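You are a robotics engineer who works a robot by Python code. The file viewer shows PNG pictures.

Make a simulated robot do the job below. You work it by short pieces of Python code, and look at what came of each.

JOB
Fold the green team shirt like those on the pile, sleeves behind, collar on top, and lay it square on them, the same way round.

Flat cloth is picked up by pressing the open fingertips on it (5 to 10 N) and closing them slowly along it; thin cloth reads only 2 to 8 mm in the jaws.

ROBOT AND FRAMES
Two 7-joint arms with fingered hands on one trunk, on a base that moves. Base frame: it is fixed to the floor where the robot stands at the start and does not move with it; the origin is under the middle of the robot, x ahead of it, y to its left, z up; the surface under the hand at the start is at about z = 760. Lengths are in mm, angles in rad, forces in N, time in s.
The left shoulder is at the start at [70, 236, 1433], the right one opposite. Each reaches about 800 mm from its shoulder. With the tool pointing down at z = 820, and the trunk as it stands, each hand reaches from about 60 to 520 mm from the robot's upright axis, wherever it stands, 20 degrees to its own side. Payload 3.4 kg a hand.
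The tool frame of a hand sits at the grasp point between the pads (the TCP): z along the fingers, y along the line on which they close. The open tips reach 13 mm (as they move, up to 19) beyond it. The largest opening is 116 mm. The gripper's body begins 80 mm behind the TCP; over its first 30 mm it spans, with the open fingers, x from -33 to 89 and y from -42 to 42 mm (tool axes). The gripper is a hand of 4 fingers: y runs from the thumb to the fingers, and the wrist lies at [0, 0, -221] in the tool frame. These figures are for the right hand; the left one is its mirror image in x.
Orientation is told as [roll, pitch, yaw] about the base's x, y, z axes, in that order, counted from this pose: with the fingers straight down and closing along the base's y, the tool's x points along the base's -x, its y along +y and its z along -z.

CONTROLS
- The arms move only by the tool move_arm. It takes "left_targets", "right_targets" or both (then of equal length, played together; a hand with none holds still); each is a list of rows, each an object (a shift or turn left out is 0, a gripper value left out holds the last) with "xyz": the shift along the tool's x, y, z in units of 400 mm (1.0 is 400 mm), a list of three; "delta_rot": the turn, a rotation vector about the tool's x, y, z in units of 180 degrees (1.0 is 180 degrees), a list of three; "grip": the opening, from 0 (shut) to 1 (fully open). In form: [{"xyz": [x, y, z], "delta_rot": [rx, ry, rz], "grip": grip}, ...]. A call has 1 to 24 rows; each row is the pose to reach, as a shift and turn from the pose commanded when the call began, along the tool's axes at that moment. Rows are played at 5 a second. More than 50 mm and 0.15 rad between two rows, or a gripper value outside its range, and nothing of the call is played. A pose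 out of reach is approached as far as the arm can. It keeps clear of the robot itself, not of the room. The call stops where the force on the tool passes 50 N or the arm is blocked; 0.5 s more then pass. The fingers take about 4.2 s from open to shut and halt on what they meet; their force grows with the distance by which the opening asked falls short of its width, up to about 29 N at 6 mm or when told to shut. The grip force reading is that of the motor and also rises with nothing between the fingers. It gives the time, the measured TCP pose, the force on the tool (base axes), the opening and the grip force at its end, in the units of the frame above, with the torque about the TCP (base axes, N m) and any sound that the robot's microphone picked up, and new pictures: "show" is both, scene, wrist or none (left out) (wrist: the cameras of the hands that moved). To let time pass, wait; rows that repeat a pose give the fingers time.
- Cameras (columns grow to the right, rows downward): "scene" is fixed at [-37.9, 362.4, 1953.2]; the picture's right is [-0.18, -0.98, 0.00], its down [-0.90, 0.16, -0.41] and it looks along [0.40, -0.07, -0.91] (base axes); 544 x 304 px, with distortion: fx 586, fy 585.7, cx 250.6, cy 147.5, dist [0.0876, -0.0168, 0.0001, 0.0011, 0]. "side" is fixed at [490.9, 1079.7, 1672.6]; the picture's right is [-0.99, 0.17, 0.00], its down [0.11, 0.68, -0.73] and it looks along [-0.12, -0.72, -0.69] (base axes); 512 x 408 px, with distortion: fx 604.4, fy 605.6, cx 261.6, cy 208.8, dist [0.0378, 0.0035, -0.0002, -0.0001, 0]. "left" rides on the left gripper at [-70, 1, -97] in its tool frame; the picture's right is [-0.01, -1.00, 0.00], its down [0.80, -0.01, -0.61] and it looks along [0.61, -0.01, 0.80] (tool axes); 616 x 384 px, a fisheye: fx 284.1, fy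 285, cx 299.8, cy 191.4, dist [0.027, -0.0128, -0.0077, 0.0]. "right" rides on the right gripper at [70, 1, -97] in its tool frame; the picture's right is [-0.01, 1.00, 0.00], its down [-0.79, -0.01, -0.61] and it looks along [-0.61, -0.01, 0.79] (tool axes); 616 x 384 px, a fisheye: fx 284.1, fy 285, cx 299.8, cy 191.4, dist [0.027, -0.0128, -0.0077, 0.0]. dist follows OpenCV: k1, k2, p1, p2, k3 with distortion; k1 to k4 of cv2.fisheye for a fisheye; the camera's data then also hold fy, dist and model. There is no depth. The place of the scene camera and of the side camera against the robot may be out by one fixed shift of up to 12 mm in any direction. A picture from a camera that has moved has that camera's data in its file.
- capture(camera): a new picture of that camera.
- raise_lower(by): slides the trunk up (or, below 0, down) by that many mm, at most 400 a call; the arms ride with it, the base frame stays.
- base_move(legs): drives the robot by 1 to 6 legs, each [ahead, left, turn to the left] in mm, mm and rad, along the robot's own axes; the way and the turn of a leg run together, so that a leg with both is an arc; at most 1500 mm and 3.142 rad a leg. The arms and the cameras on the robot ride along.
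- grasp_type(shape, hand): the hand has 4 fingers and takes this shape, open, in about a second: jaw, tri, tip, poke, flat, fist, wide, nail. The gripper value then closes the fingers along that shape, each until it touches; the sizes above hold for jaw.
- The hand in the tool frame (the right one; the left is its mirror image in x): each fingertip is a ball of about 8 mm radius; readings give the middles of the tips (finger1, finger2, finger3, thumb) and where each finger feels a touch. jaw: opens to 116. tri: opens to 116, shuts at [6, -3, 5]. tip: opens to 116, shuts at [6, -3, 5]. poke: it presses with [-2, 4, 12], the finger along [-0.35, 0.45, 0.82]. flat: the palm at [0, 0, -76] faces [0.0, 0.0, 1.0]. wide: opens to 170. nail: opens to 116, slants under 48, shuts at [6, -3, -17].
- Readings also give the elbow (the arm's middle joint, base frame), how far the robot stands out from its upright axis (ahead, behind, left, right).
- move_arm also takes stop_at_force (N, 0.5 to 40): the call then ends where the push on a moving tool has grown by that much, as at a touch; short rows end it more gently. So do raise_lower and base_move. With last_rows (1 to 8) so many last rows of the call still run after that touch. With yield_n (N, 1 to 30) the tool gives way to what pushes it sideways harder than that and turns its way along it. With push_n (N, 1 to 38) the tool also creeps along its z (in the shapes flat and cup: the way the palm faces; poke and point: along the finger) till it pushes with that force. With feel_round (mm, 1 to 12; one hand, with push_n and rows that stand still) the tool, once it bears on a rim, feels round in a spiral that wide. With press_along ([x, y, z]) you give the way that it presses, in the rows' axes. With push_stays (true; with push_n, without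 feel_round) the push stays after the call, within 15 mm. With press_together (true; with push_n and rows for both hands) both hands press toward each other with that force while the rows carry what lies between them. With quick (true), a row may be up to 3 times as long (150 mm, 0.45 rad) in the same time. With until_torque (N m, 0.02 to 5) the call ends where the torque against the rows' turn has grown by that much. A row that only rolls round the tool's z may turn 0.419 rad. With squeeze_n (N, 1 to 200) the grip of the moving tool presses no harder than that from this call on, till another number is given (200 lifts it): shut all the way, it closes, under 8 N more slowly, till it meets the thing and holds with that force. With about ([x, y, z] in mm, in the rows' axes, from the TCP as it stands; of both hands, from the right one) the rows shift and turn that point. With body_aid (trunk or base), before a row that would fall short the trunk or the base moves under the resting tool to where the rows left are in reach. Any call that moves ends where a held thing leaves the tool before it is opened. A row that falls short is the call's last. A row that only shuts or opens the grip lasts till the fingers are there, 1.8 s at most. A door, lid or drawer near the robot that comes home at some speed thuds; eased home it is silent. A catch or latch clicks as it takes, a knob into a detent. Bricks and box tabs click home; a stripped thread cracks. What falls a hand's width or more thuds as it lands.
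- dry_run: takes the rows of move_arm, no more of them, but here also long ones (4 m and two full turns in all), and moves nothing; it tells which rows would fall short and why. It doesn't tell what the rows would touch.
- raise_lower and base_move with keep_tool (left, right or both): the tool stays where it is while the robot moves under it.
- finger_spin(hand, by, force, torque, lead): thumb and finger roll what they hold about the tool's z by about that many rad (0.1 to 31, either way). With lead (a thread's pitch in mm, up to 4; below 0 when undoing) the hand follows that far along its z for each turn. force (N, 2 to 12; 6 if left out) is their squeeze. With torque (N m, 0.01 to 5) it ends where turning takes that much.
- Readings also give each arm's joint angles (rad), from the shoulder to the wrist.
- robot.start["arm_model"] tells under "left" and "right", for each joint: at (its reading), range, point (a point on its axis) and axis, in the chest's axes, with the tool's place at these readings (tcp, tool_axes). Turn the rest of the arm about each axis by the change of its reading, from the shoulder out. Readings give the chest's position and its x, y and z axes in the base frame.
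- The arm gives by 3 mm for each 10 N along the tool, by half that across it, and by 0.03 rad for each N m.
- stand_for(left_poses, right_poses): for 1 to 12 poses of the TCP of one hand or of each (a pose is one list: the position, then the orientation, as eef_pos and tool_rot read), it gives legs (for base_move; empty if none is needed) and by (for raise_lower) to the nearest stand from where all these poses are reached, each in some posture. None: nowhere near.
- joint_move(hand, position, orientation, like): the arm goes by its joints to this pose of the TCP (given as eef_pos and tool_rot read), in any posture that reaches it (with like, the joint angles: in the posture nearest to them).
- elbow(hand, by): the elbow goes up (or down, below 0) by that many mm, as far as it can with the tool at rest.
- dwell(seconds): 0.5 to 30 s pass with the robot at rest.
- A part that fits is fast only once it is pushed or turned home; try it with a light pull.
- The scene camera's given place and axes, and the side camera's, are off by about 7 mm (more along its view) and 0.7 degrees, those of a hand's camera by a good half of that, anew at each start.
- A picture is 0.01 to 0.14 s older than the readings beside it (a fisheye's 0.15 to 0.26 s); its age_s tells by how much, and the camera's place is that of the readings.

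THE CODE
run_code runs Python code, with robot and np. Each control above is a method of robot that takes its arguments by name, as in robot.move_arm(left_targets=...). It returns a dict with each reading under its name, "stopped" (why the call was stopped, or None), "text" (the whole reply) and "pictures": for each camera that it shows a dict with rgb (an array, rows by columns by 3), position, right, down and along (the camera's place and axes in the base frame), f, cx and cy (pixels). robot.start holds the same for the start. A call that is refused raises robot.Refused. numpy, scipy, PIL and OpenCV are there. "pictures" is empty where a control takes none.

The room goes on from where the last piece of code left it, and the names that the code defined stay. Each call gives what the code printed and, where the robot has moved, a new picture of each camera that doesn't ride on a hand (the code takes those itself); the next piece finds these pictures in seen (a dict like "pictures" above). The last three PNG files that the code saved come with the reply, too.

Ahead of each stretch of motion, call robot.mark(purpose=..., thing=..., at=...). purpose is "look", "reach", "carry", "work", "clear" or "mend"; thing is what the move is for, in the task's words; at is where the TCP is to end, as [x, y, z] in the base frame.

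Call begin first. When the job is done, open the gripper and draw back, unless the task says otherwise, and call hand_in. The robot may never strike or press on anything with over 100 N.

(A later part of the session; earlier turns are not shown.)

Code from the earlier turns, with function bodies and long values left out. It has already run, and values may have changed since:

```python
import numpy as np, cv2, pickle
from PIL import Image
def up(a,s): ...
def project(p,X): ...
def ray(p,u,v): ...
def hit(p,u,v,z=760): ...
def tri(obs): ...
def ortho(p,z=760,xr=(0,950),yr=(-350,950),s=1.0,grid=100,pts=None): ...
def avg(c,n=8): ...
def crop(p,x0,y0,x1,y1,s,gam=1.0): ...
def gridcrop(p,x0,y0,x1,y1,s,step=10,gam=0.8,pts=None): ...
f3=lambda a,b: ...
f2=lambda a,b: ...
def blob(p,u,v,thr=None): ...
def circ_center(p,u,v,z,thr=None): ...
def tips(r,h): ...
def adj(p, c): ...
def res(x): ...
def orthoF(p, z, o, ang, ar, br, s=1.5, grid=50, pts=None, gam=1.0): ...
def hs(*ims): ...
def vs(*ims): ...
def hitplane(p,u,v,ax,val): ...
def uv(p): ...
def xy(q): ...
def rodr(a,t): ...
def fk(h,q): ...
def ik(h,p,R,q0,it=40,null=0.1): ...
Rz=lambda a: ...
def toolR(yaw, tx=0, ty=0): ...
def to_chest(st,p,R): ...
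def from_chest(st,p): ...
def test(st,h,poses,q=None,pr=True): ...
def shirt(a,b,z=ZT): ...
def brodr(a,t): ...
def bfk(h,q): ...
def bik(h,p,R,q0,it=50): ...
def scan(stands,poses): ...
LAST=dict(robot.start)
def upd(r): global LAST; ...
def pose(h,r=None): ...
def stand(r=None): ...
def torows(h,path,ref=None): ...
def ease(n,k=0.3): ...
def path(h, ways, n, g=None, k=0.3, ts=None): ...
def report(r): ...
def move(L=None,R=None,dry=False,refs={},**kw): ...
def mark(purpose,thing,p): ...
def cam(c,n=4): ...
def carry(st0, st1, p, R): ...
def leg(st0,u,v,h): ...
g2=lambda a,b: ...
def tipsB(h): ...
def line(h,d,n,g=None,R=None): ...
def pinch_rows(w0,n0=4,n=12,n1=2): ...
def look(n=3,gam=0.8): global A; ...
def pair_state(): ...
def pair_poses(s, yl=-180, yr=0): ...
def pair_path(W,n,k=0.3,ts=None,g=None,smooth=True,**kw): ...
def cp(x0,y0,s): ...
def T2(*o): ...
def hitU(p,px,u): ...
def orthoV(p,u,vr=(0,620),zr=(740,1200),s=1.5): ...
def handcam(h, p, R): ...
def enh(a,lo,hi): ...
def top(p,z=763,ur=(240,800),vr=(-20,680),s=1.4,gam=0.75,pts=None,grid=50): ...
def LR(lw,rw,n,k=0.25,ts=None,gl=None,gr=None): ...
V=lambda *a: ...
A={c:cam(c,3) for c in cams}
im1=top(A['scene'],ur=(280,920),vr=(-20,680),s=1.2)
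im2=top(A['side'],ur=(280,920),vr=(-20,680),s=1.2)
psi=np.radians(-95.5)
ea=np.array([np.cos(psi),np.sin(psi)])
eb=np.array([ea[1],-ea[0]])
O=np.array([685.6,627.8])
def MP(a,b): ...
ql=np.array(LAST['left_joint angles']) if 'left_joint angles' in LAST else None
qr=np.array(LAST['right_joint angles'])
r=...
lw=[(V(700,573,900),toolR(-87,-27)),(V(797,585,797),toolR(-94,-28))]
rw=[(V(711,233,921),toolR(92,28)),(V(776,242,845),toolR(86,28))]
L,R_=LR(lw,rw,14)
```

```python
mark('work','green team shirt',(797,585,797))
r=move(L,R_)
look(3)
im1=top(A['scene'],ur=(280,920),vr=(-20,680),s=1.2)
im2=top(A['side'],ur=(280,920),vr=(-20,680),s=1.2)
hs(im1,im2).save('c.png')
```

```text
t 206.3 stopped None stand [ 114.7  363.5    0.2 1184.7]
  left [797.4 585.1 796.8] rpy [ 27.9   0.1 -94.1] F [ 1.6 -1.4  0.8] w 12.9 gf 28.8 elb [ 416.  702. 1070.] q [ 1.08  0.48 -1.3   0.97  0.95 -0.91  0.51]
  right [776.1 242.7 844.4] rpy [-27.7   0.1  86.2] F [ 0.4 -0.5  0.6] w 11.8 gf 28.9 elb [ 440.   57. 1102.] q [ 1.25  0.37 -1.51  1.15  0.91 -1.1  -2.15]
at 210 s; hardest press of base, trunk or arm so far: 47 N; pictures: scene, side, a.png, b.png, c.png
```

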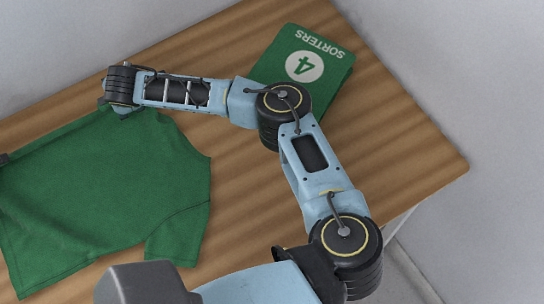

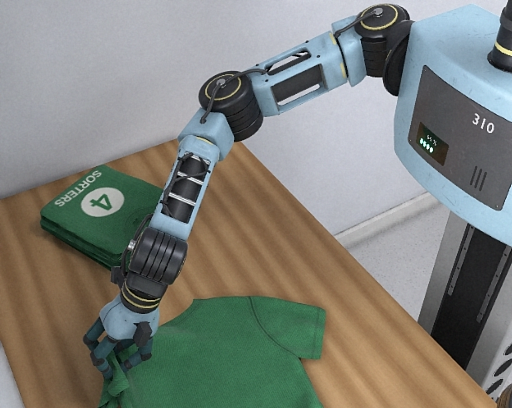

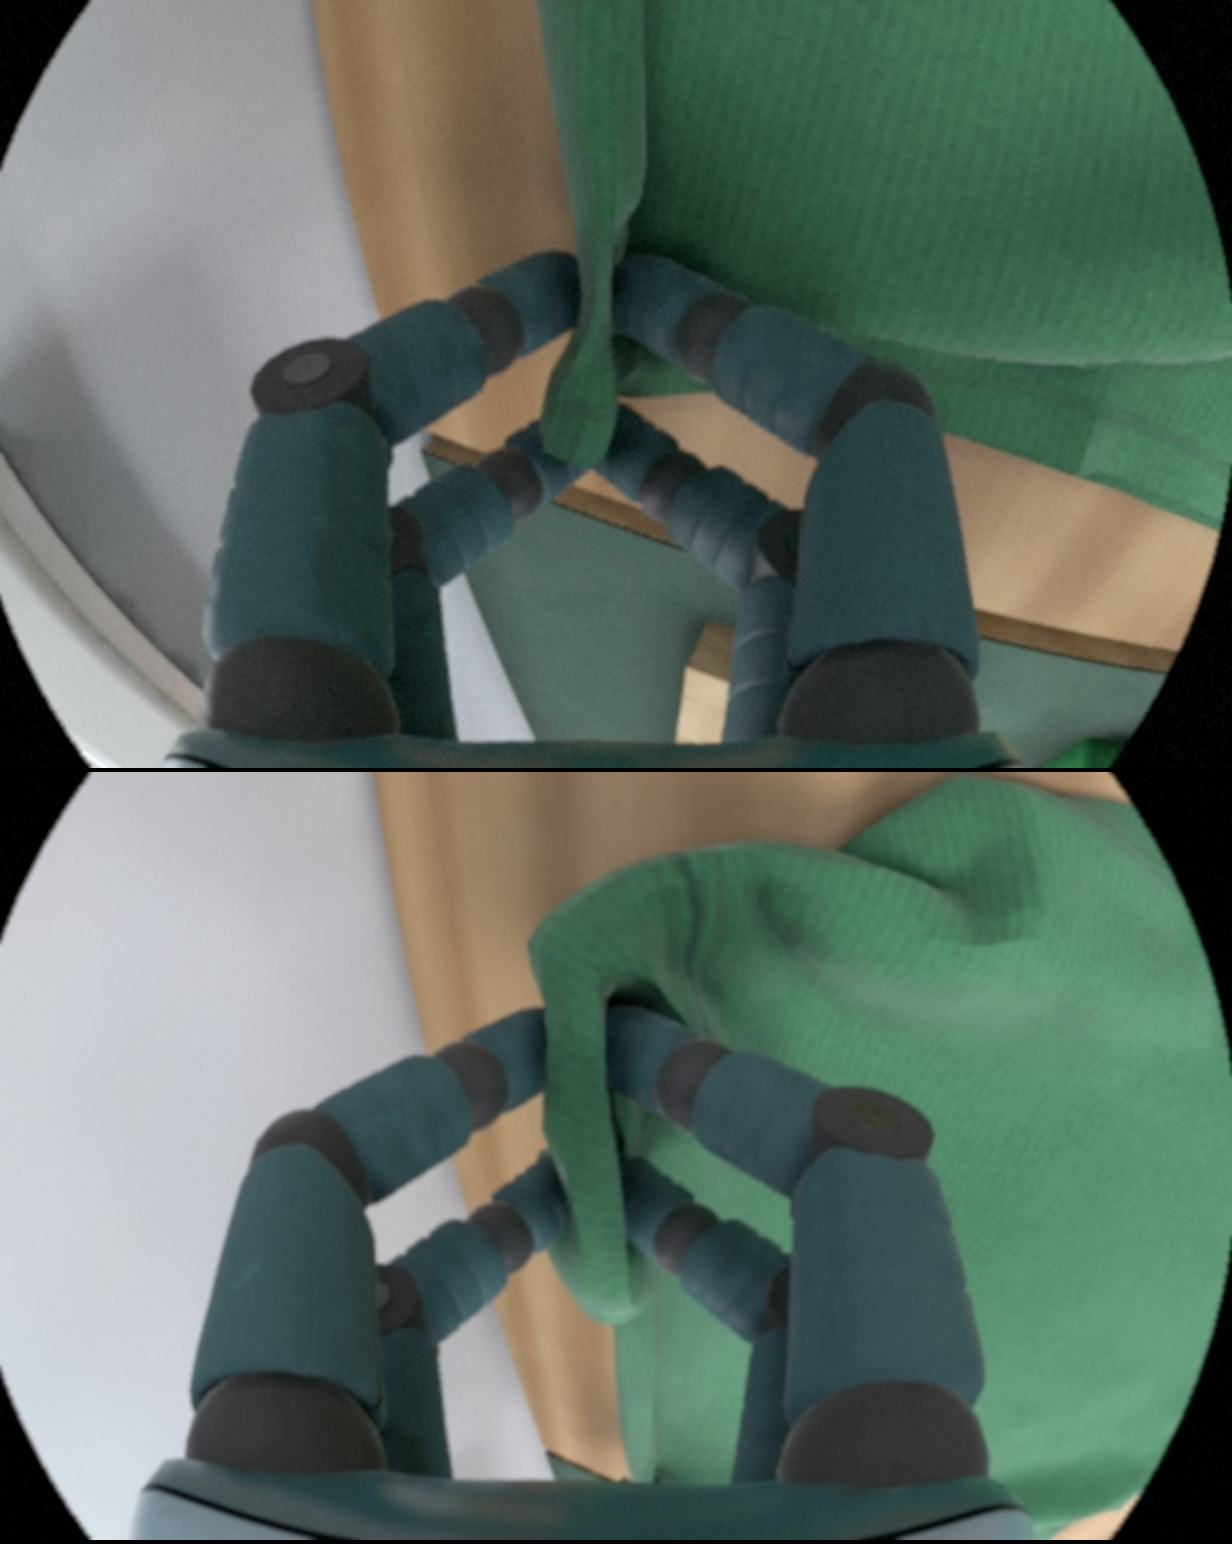

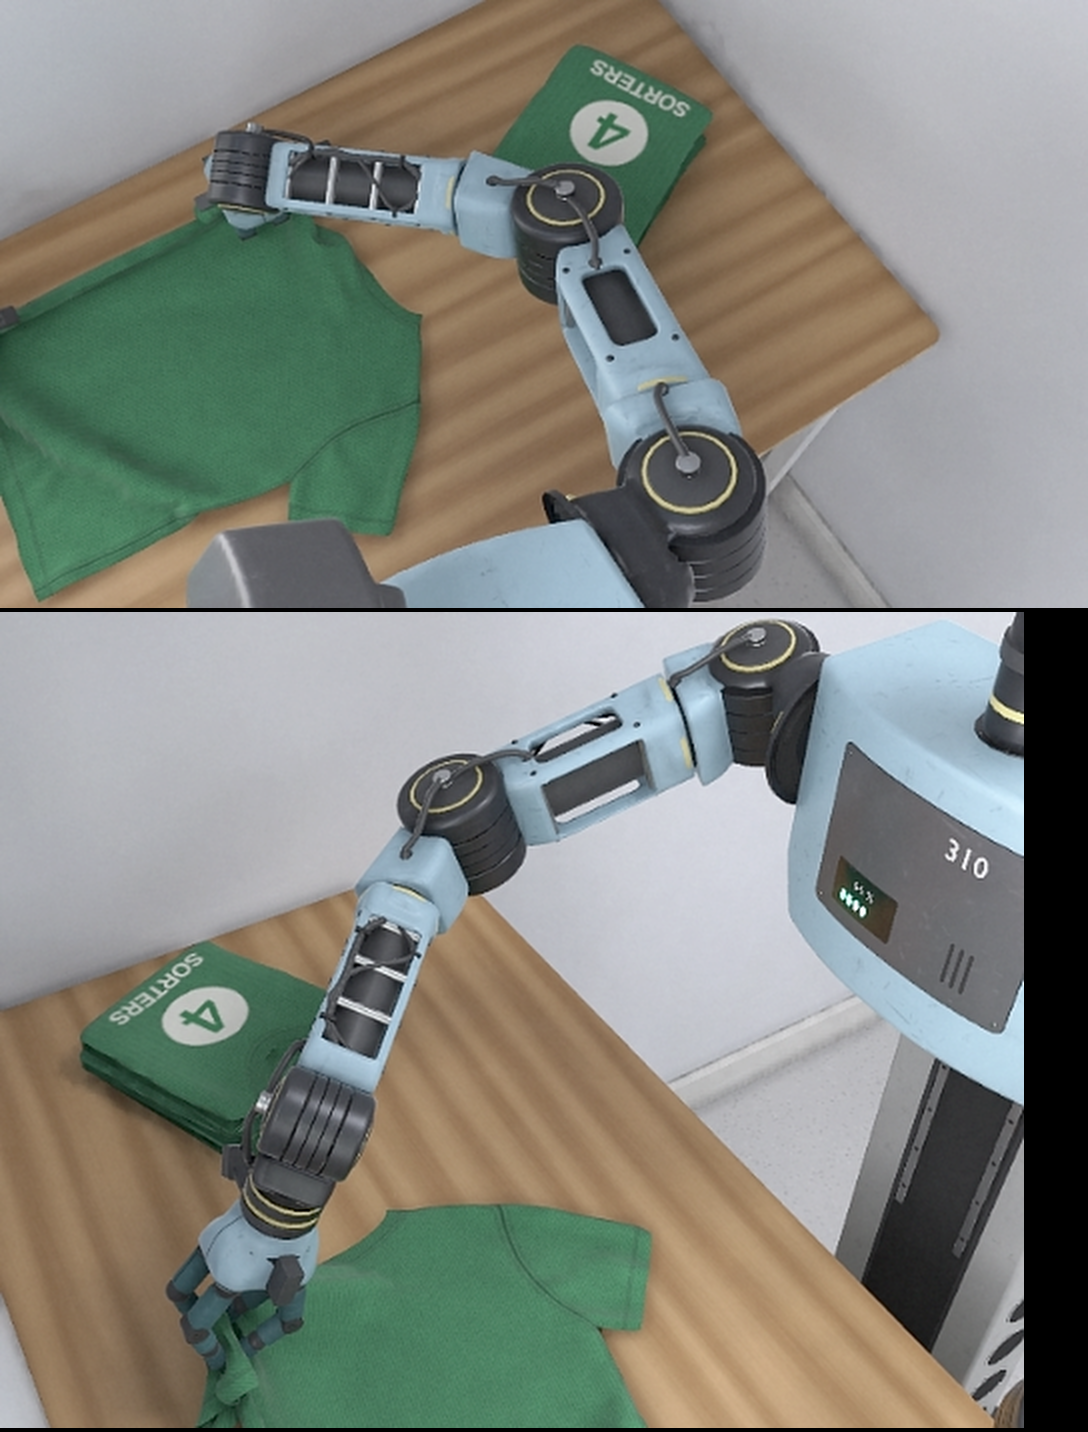

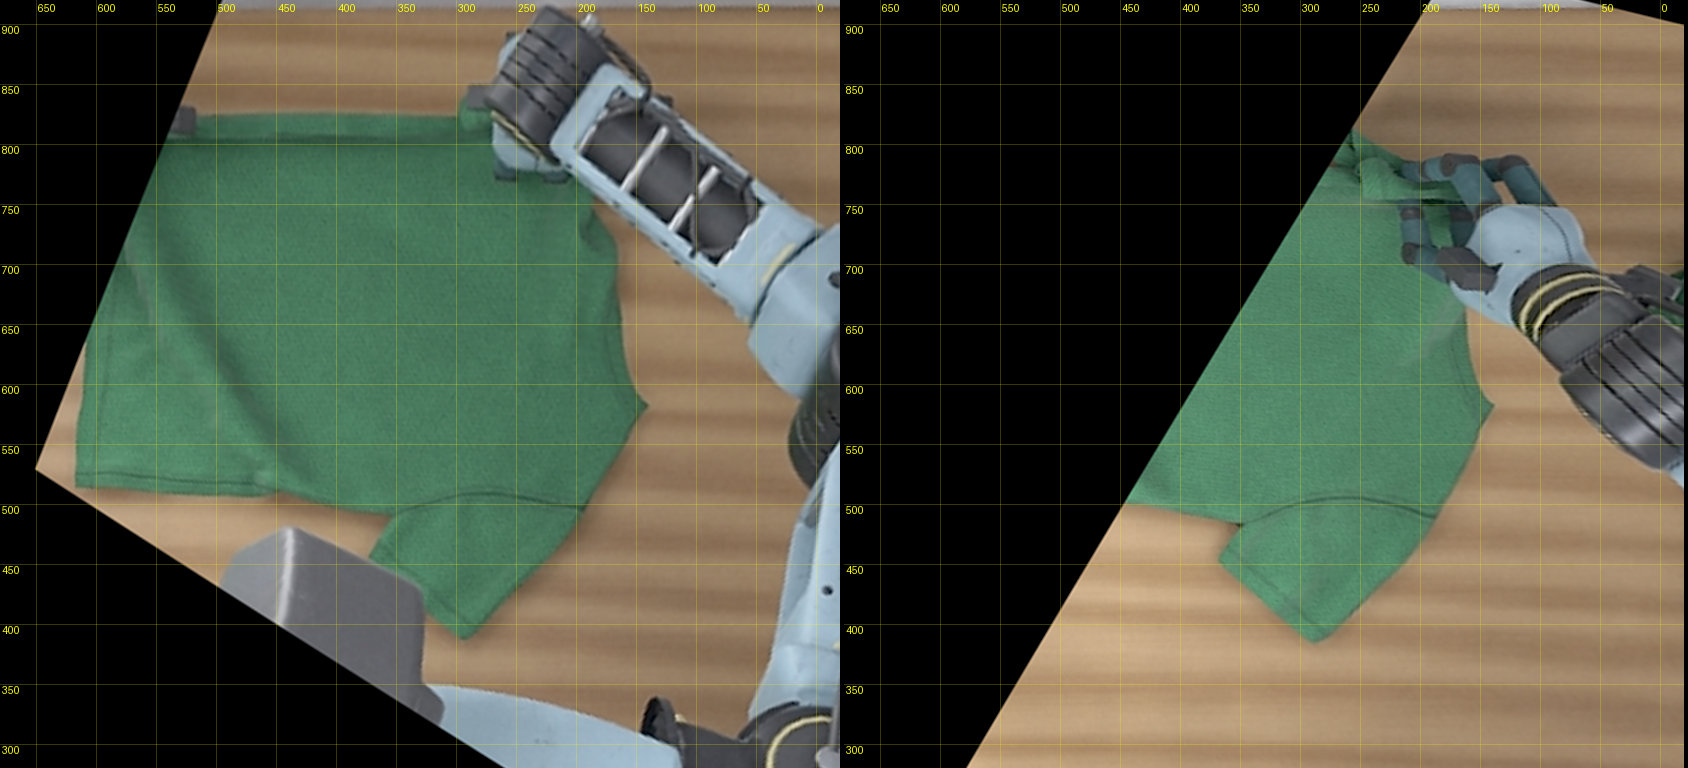

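```python
i1=top(A['scene'],ur=(540,880),vr=(80,380),s=2.4)
i2=top(A['right'],ur=(540,880),vr=(80,380),s=2.4)
hs(i1,i2).save('a.png')
i1=top(A['left'],ur=(480,900),vr=(380,700),s=2.2)
i2=top(A['scene'],ur=(480,900),vr=(380,700),s=2.2)
hs(i1,i2).save('b.png')
```

```text
at 210 s; hardest press of base, trunk or arm so far: 47 N; pictures: a.png, b.png
```

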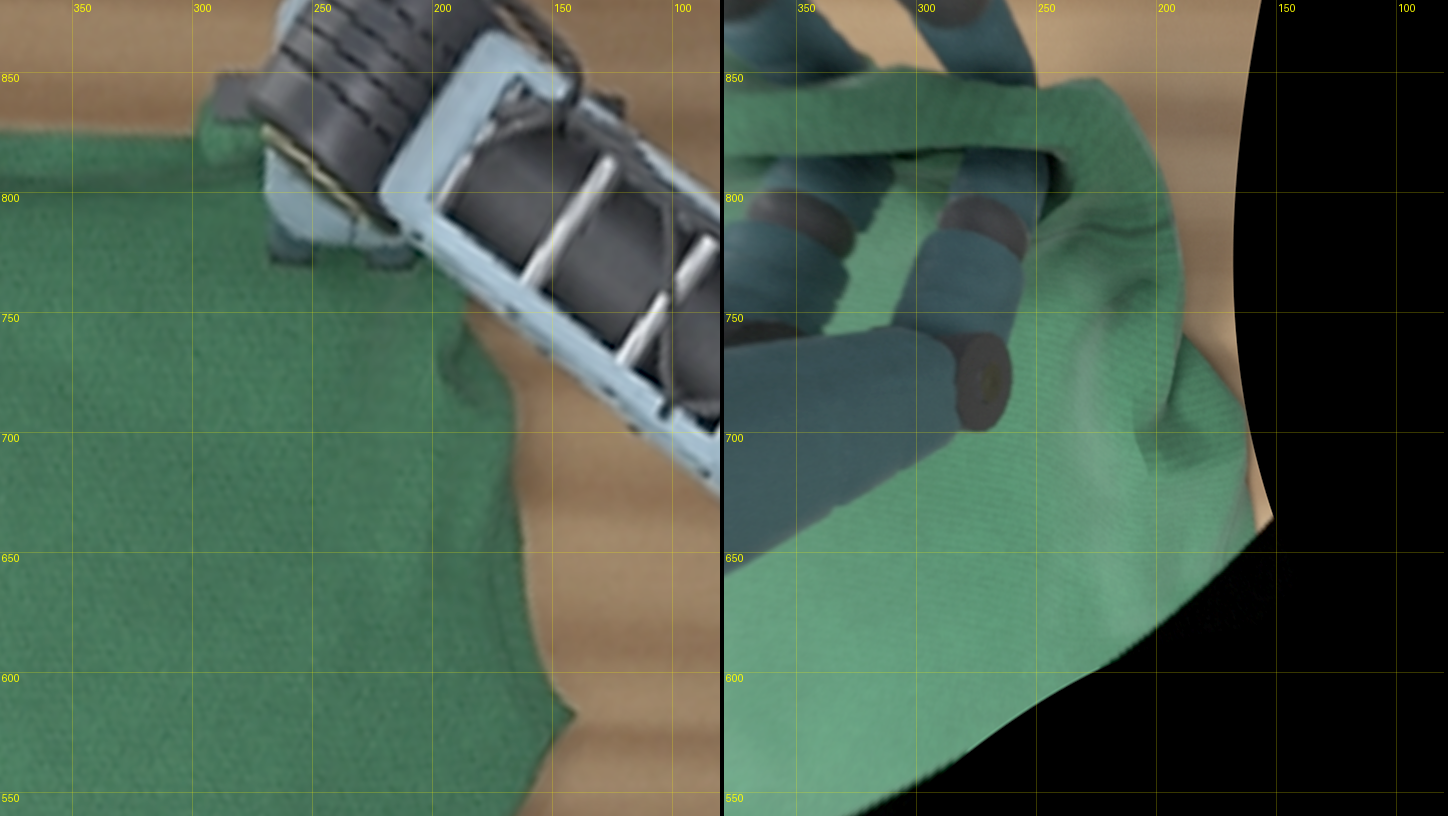

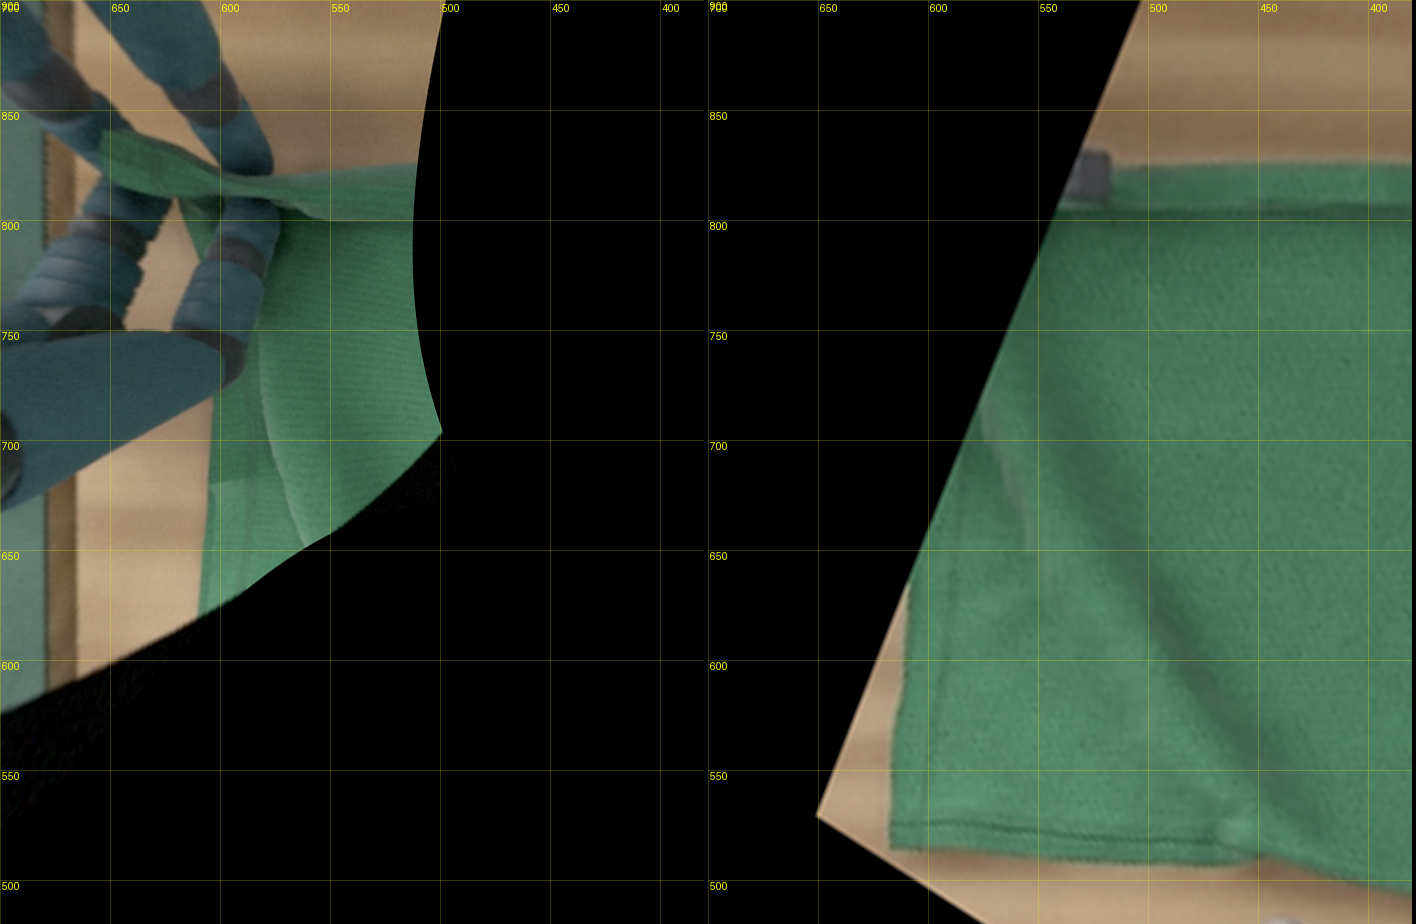

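```python
s=cam('side',6); sc=cam('scene',6)
def zoom(p,x0,y0,x1,y1,k=6,gam=0.7):
    a=np.clip(p['rgb'][y0:y1,x0:x1].astype(float)/255,0,1)**gam
    return Image.fromarray((a*255).astype(np.uint8)).resize(((x1-x0)*k,(y1-y0)*k),Image.BICUBIC)
hs(zoom(s,70,300,190,408,7),zoom(sc,80,70,200,170,7)).save('a.png')
```

```text
at 210 s; hardest press of base, trunk or arm so far: 47 N; pictures: a.png
```

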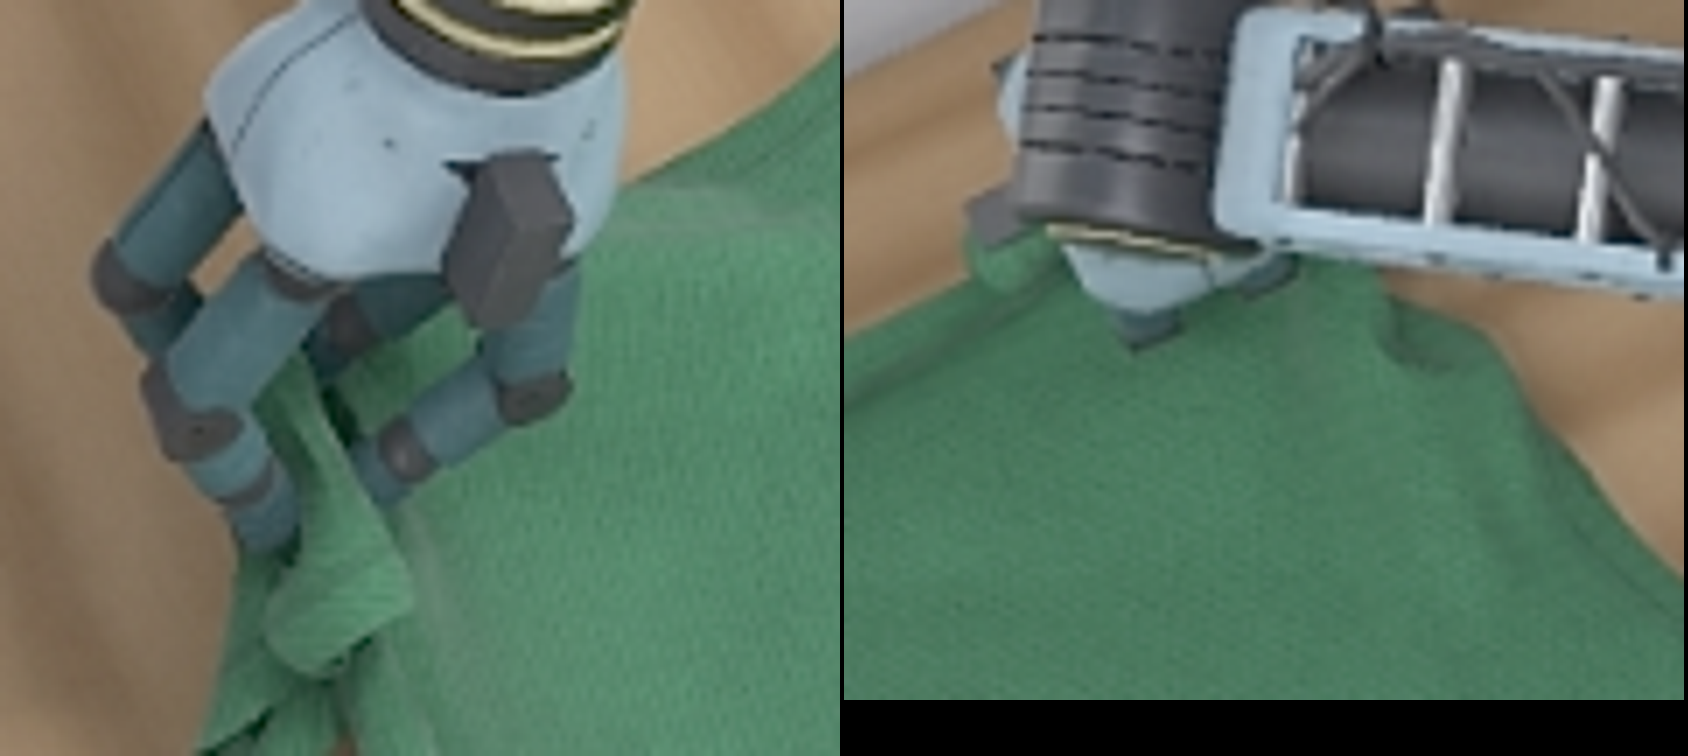

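```python
lw=[(V(788,585,803),toolR(-94,-28)),(V(778,586,800),toolR(-96,-28)),(V(770,587,790),toolR(-98,-28))]
rw=[(V(748,244,860),toolR(104,28)),(V(703,251,846),toolR(126,28)),(V(660,259,800),toolR(142,28))]
L,R_=LR(lw,rw,14,ts=[0,0.3,0.62,1]) if False else LR(lw,rw,14)
for a,b in zip(L,R_): print(a[0].round(),b[0].round(),round(np.linalg.norm(a[0]-b[0])))
test(stand(),'right',[(p,R) for p,R,g in R_[::3]+R_[-1:]],q=np.array(LAST['right_joint angles']))
d=move(L,R_,dry=True)
```

```text
[797. 585. 798.] [775. 243. 847.] 347
[795. 585. 799.] [771. 243. 851.] 347
[793. 585. 801.] [765. 243. 855.] 347
[791. 585. 802.] [757. 243. 859.] 348
[788. 585. 803.] [749. 244. 860.] 348
[786. 585. 803.] [739. 245. 859.] 348
[783. 585. 802.] [727. 247. 856.] 347
[780. 586. 801.] [714. 249. 851.] 347
[778. 586. 800.] [702. 251. 845.] 346
[776. 586. 798.] [691. 253. 837.] 346
[773. 587. 796.] [679. 255. 826.] 346
[772. 587. 793.] [670. 257. 814.] 346
[771. 587. 791.] [663. 258. 805.] 346
[770. 587. 790.] [660. 259. 800.] 346
  right [775. 243. 847.] err 0 0.00 q [ 1.26  0.38 -1.53  1.15  0.93 -1.09 -2.17] margin 0.78 j2 elbow [ 443.   55. 1104.] sw 516
  right [757. 243. 859.] err 0 0.00 q [ 1.29  0.49 -1.57  1.31  1.01 -1.03 -2.33] margin 0.67 j7 elbow [ 436.   25. 1115.] sw 493
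  right [727. 247. 856.] err 0 0.00 q [ 1.33  0.62 -1.65  1.46  1.14 -0.91 -2.58] margin 0.42 j7 elbow [ 423.   -6. 1125.] sw 468
  right [691. 253. 837.] err 0 0.00 q [ 1.35  0.69 -1.75  1.56  1.27 -0.78 -2.87] margin 0.14 j7 elbow [ 413.  -24. 1131.] sw 451
  right [663. 258. 805.] err 0 0.08 q [ 1.45  0.67 -1.99  1.57  1.42 -0.59 -2.97] margin 0.03 j7 elbow [ 418.  -21. 1146.] sw 450
  right [660. 259. 800.] err 0 0.10 q [ 1.47  0.66 -2.04  1.57  1.45 -0.56 -2.97] margin 0.03 j7 elbow [ 420.  -19. 1150.] sw 450
every row is in reach
left fingertips at the last pose, as now bent (base frame): [[506.0, 816.0, 792.0], [494.0, 852.0, 791.0], [486.0, 850.0, 787.0], [492.0, 813.0, 784.0]]
right fingertips at the last pose, as now bent (base frame): [[532.0, 478.0, 796.0], [496.0, 487.0, 794.0], [500.0, 502.0, 801.0], [536.0, 492.0, 802.0]]
at 210 s; hardest press of base, trunk or arm so far: 47 N; pictures: scene, side
```

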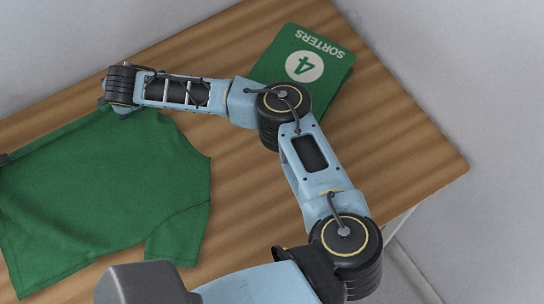

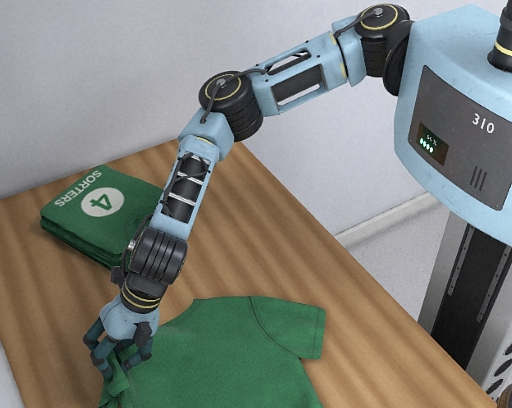

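```python
lw=[(V(788,585,803),toolR(-94,-28)),(V(778,586,800),toolR(-96,-28)),(V(770,587,790),toolR(-98,-28))]
rw=[(V(748,244,860),toolR(102,26)),(V(703,251,846),toolR(122,22)),(V(660,259,800),toolR(137,18))]
L,R_=LR(lw,rw,14)
test(stand(),'right',[(p,R) for p,R,g in R_[::4]+R_[-1:]],q=np.array(LAST['right_joint angles']))
d=move(L,R_,dry=True)
if 'every row is in reach' in d['text']:
    mark('work','green team shirt',(660,259,800))
    r=move(L,R_)
    look(3)
    im1=top(A['scene'],ur=(380,920),vr=(60,680),s=1.4)
    im2=top(A['side'],ur=(380,920),vr=(60,680),s=1.4)
    hs(im1,im2).save('c.png')
```

```text
right [775. 243. 847.] err 0 0.00 q [ 1.26  0.37 -1.52  1.14  0.93 -1.09 -2.17] margin 0.77 j2 elbow [ 443.   56. 1104.] sw 516
  right [749. 244. 860.] err 0 0.00 q [ 1.3   0.51 -1.57  1.33  1.06 -1.04 -2.39] margin 0.61 j7 elbow [ 435.   21. 1118.] sw 490
  right [702. 251. 845.] err 0 0.00 q [ 1.33  0.61 -1.65  1.46  1.25 -0.98 -2.76] margin 0.24 j7 elbow [ 425.   -3. 1126.] sw 468
  right [663. 258. 805.] err 0 0.01 q [ 1.32  0.61 -1.76  1.49  1.33 -0.92 -2.97] margin 0.03 j7 elbow [ 423.   -4. 1121.] sw 464
  right [660. 259. 800.] err 0 0.02 q [ 1.35  0.6  -1.81  1.48  1.36 -0.89 -2.97] margin 0.03 j7 elbow [ 425.   -2. 1125.] sw 464
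every row is in reach
left fingertips at the last pose, as now bent (base frame): [[506.0, 816.0, 792.0], [494.0, 852.0, 791.0], [486.0, 850.0, 787.0], [492.0, 813.0, 784.0]]
right fingertips at the last pose, as now bent (base frame): [[531.0, 476.0, 797.0], [495.0, 488.0, 795.0], [501.0, 503.0, 800.0], [536.0, 491.0, 800.0]]
t 213.7 stopped None stand [ 114.7  363.5    0.2 1186.5]
  left [770.1 587.  790.2] rpy [ 28.1   0.  -97.7] F [ 1.5 -0.8  0.4] w 12.9 gf 28.9 elb [ 398.  730. 1066.] q [ 1.02  0.59 -1.3   1.15  0.93 -0.9   0.52]
  right [660.3 259.5 800.1] rpy [-18.3   0.3 136.6] F [ 0.5 -0.7  0.8] w 11.8 gf 29.2 elb [ 416.   -5. 1112.] q [ 1.27  0.62 -1.7   1.5   1.28 -0.94 -2.99]
at 214 s; hardest press of base, trunk or arm so far: 47 N; pictures: scene, side, a.png, b.png, c.png
```

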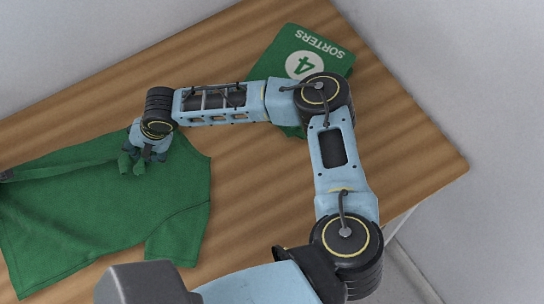

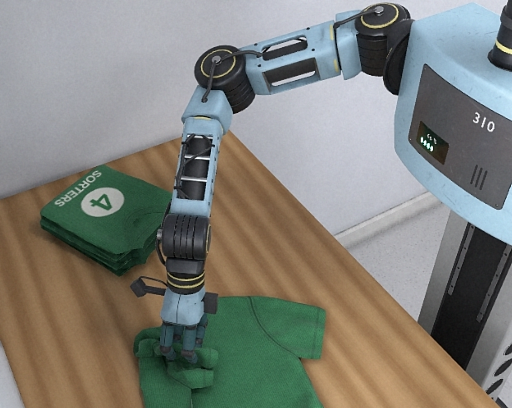

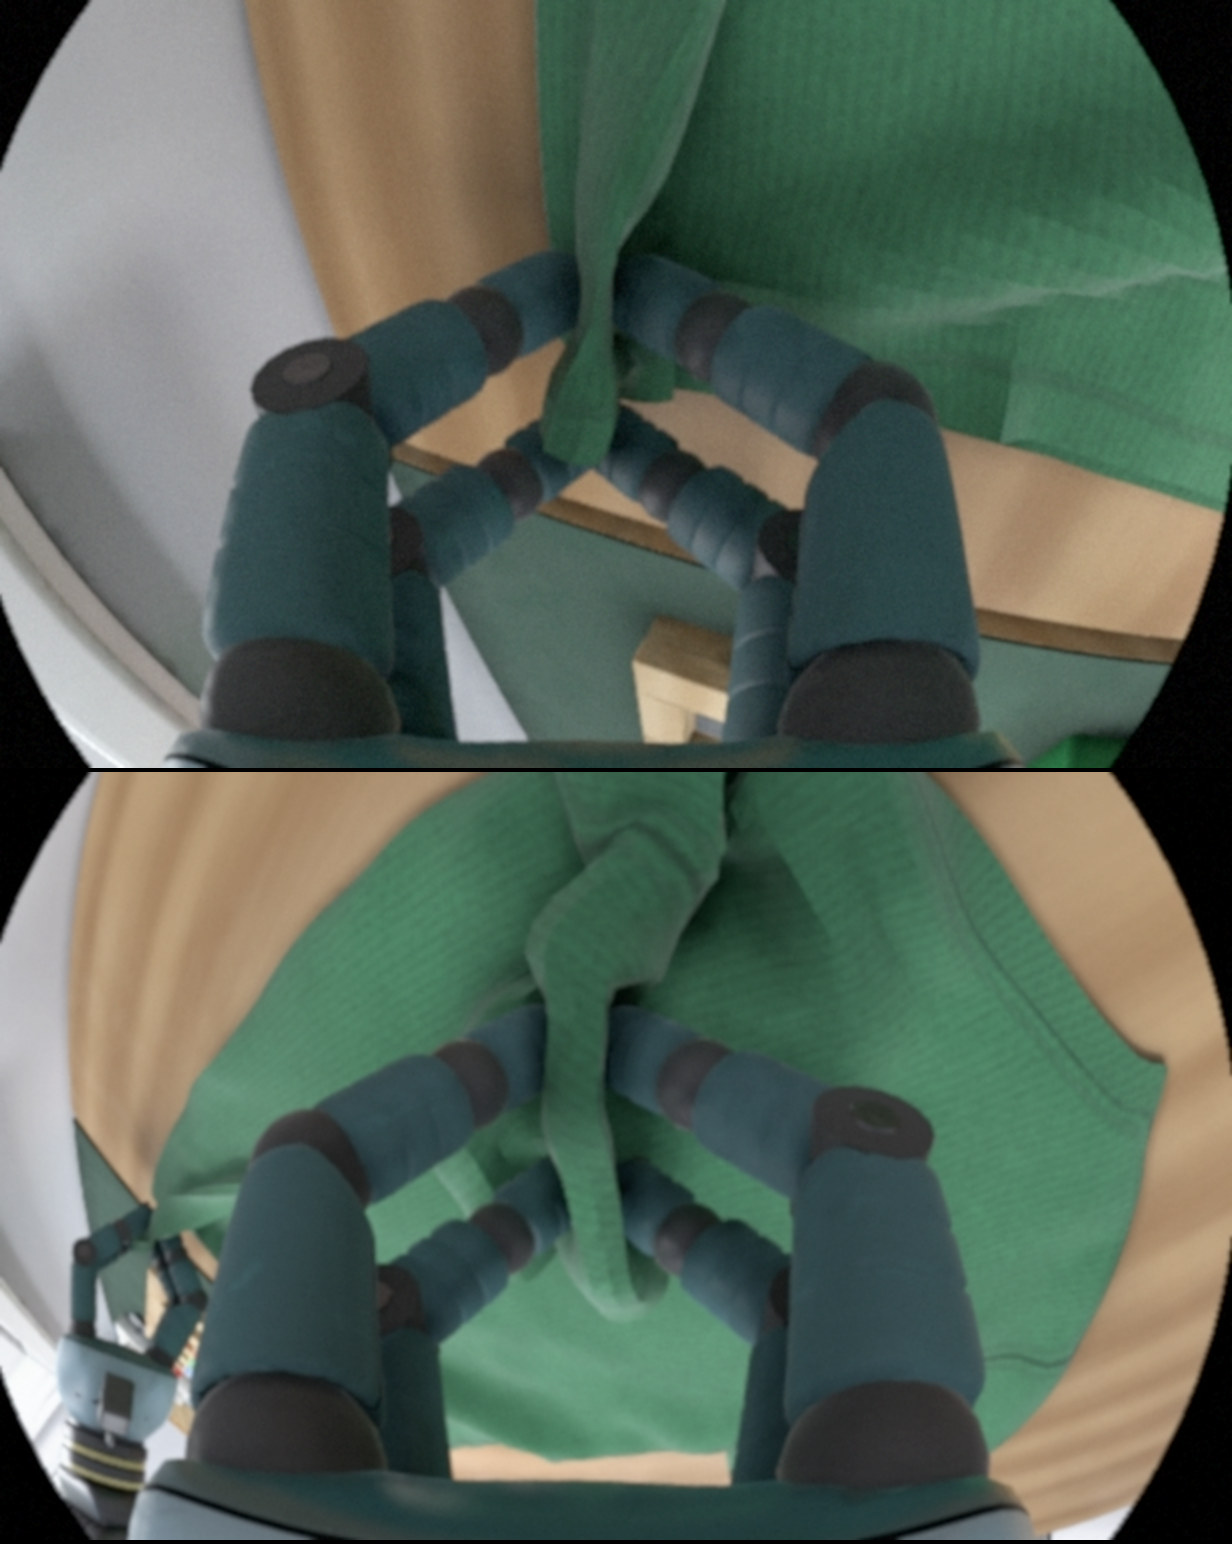

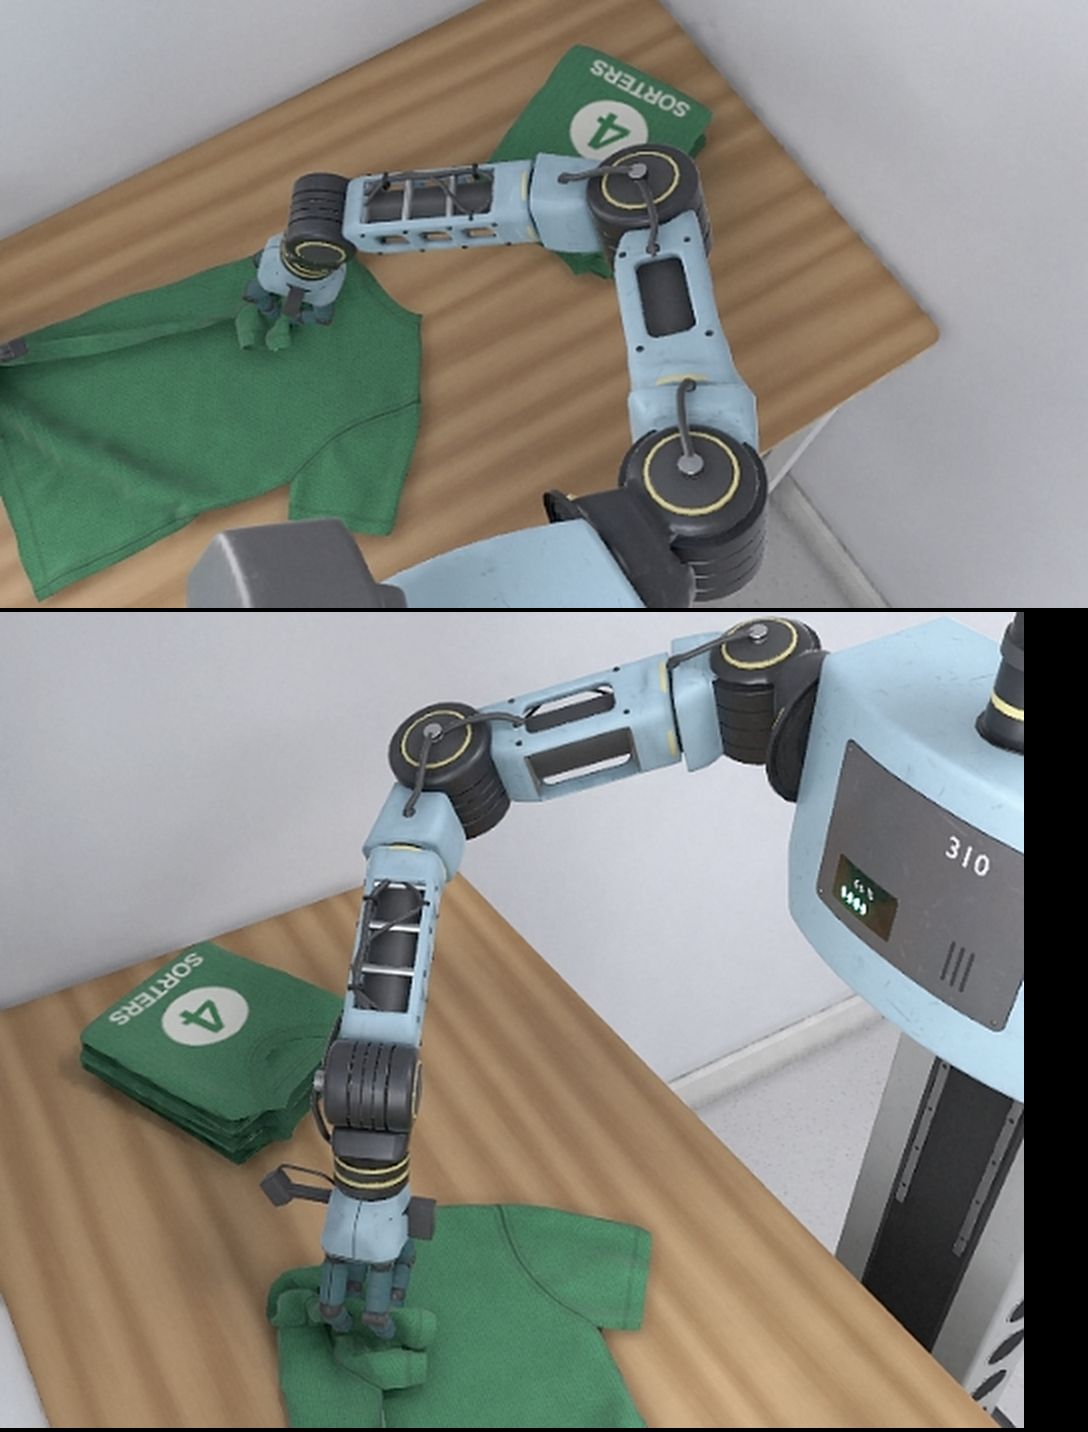

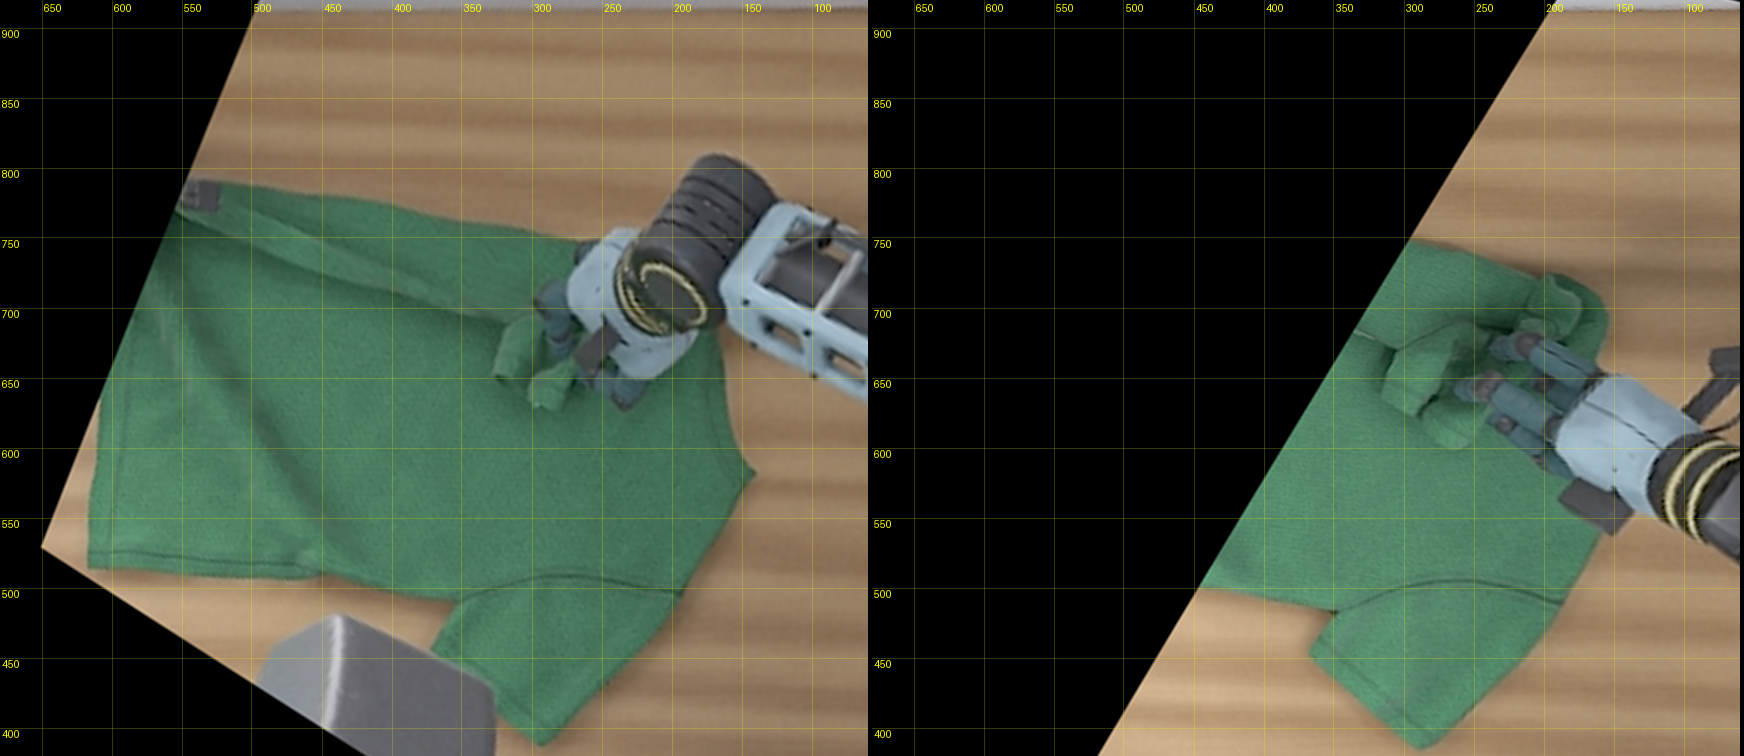

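```python
s=cam('side',8); sc=cam('scene',8)
def zoom(p,x0,y0,x1,y1,k=6,lo=0.02,hi=0.98):
    a=p['rgb'][y0:y1,x0:x1].astype(float)
    g=a[...,1]; m=(a[...,1]>a[...,0]+10)
    l,h_=np.percentile(g[m],[0.5,99.8]) if m.sum()>50 else (0,255)
    a=np.clip((a-l*0.7)/(h_*1.1-l*0.7),0,1)
    return Image.fromarray((a*255).astype(np.uint8)).resize(((x1-x0)*k,(y1-y0)*k),Image.BICUBIC)
hs(zoom(s,125,310,245,408,7),zoom(sc,85,105,205,205,7)).save('a.png')
```

```text
at 214 s; hardest press of base, trunk or arm so far: 47 N; pictures: a.png
```

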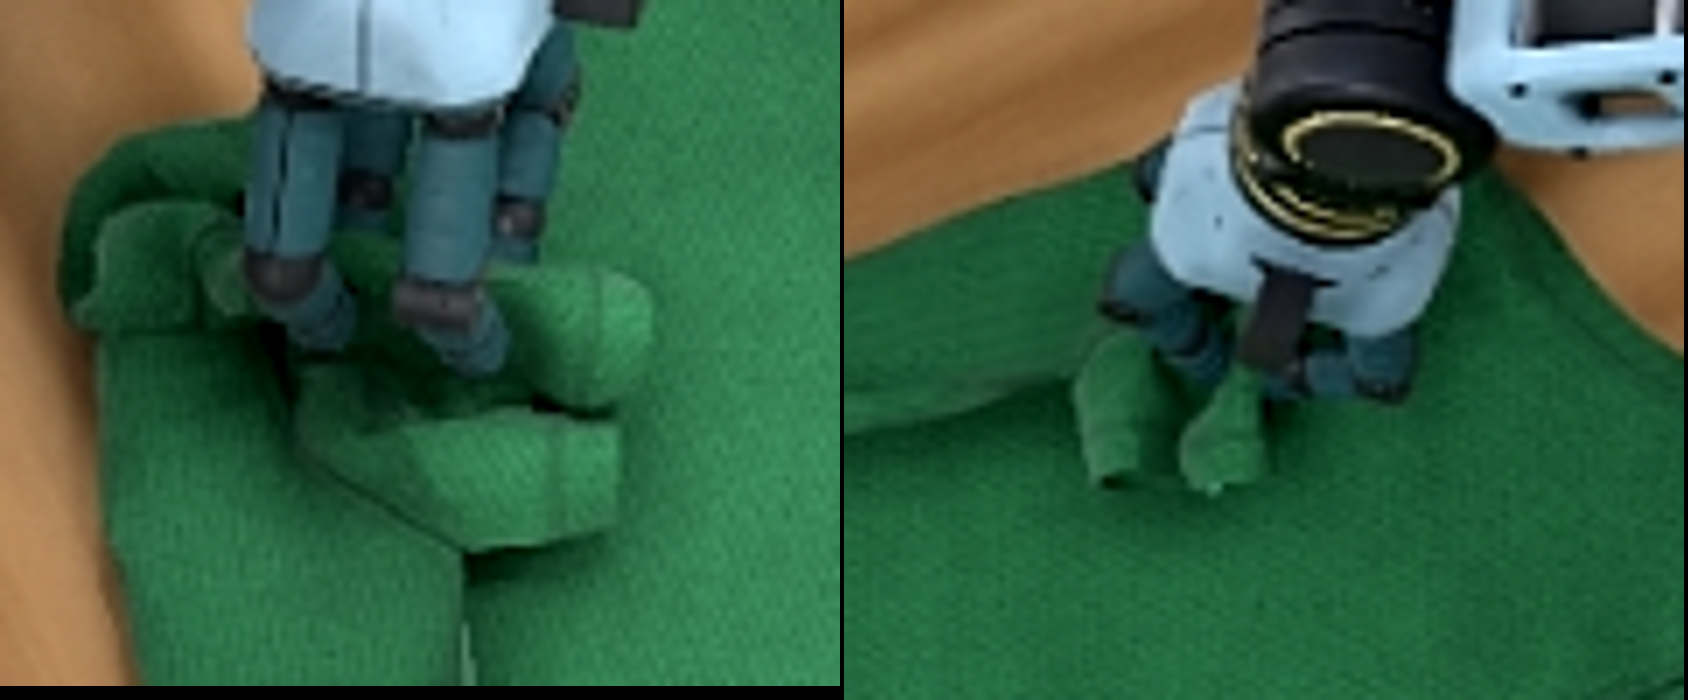

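```python
i1=top(A['left'],z=768,ur=(620,860),vr=(420,680),s=2.8,grid=20)
i2=top(A['right'],z=768,ur=(560,820),vr=(100,420),s=2.6,grid=20)
hs(i1,i2).save('a.png')
```

```text
at 214 s; hardest press of base, trunk or arm so far: 47 N; pictures: a.png
```

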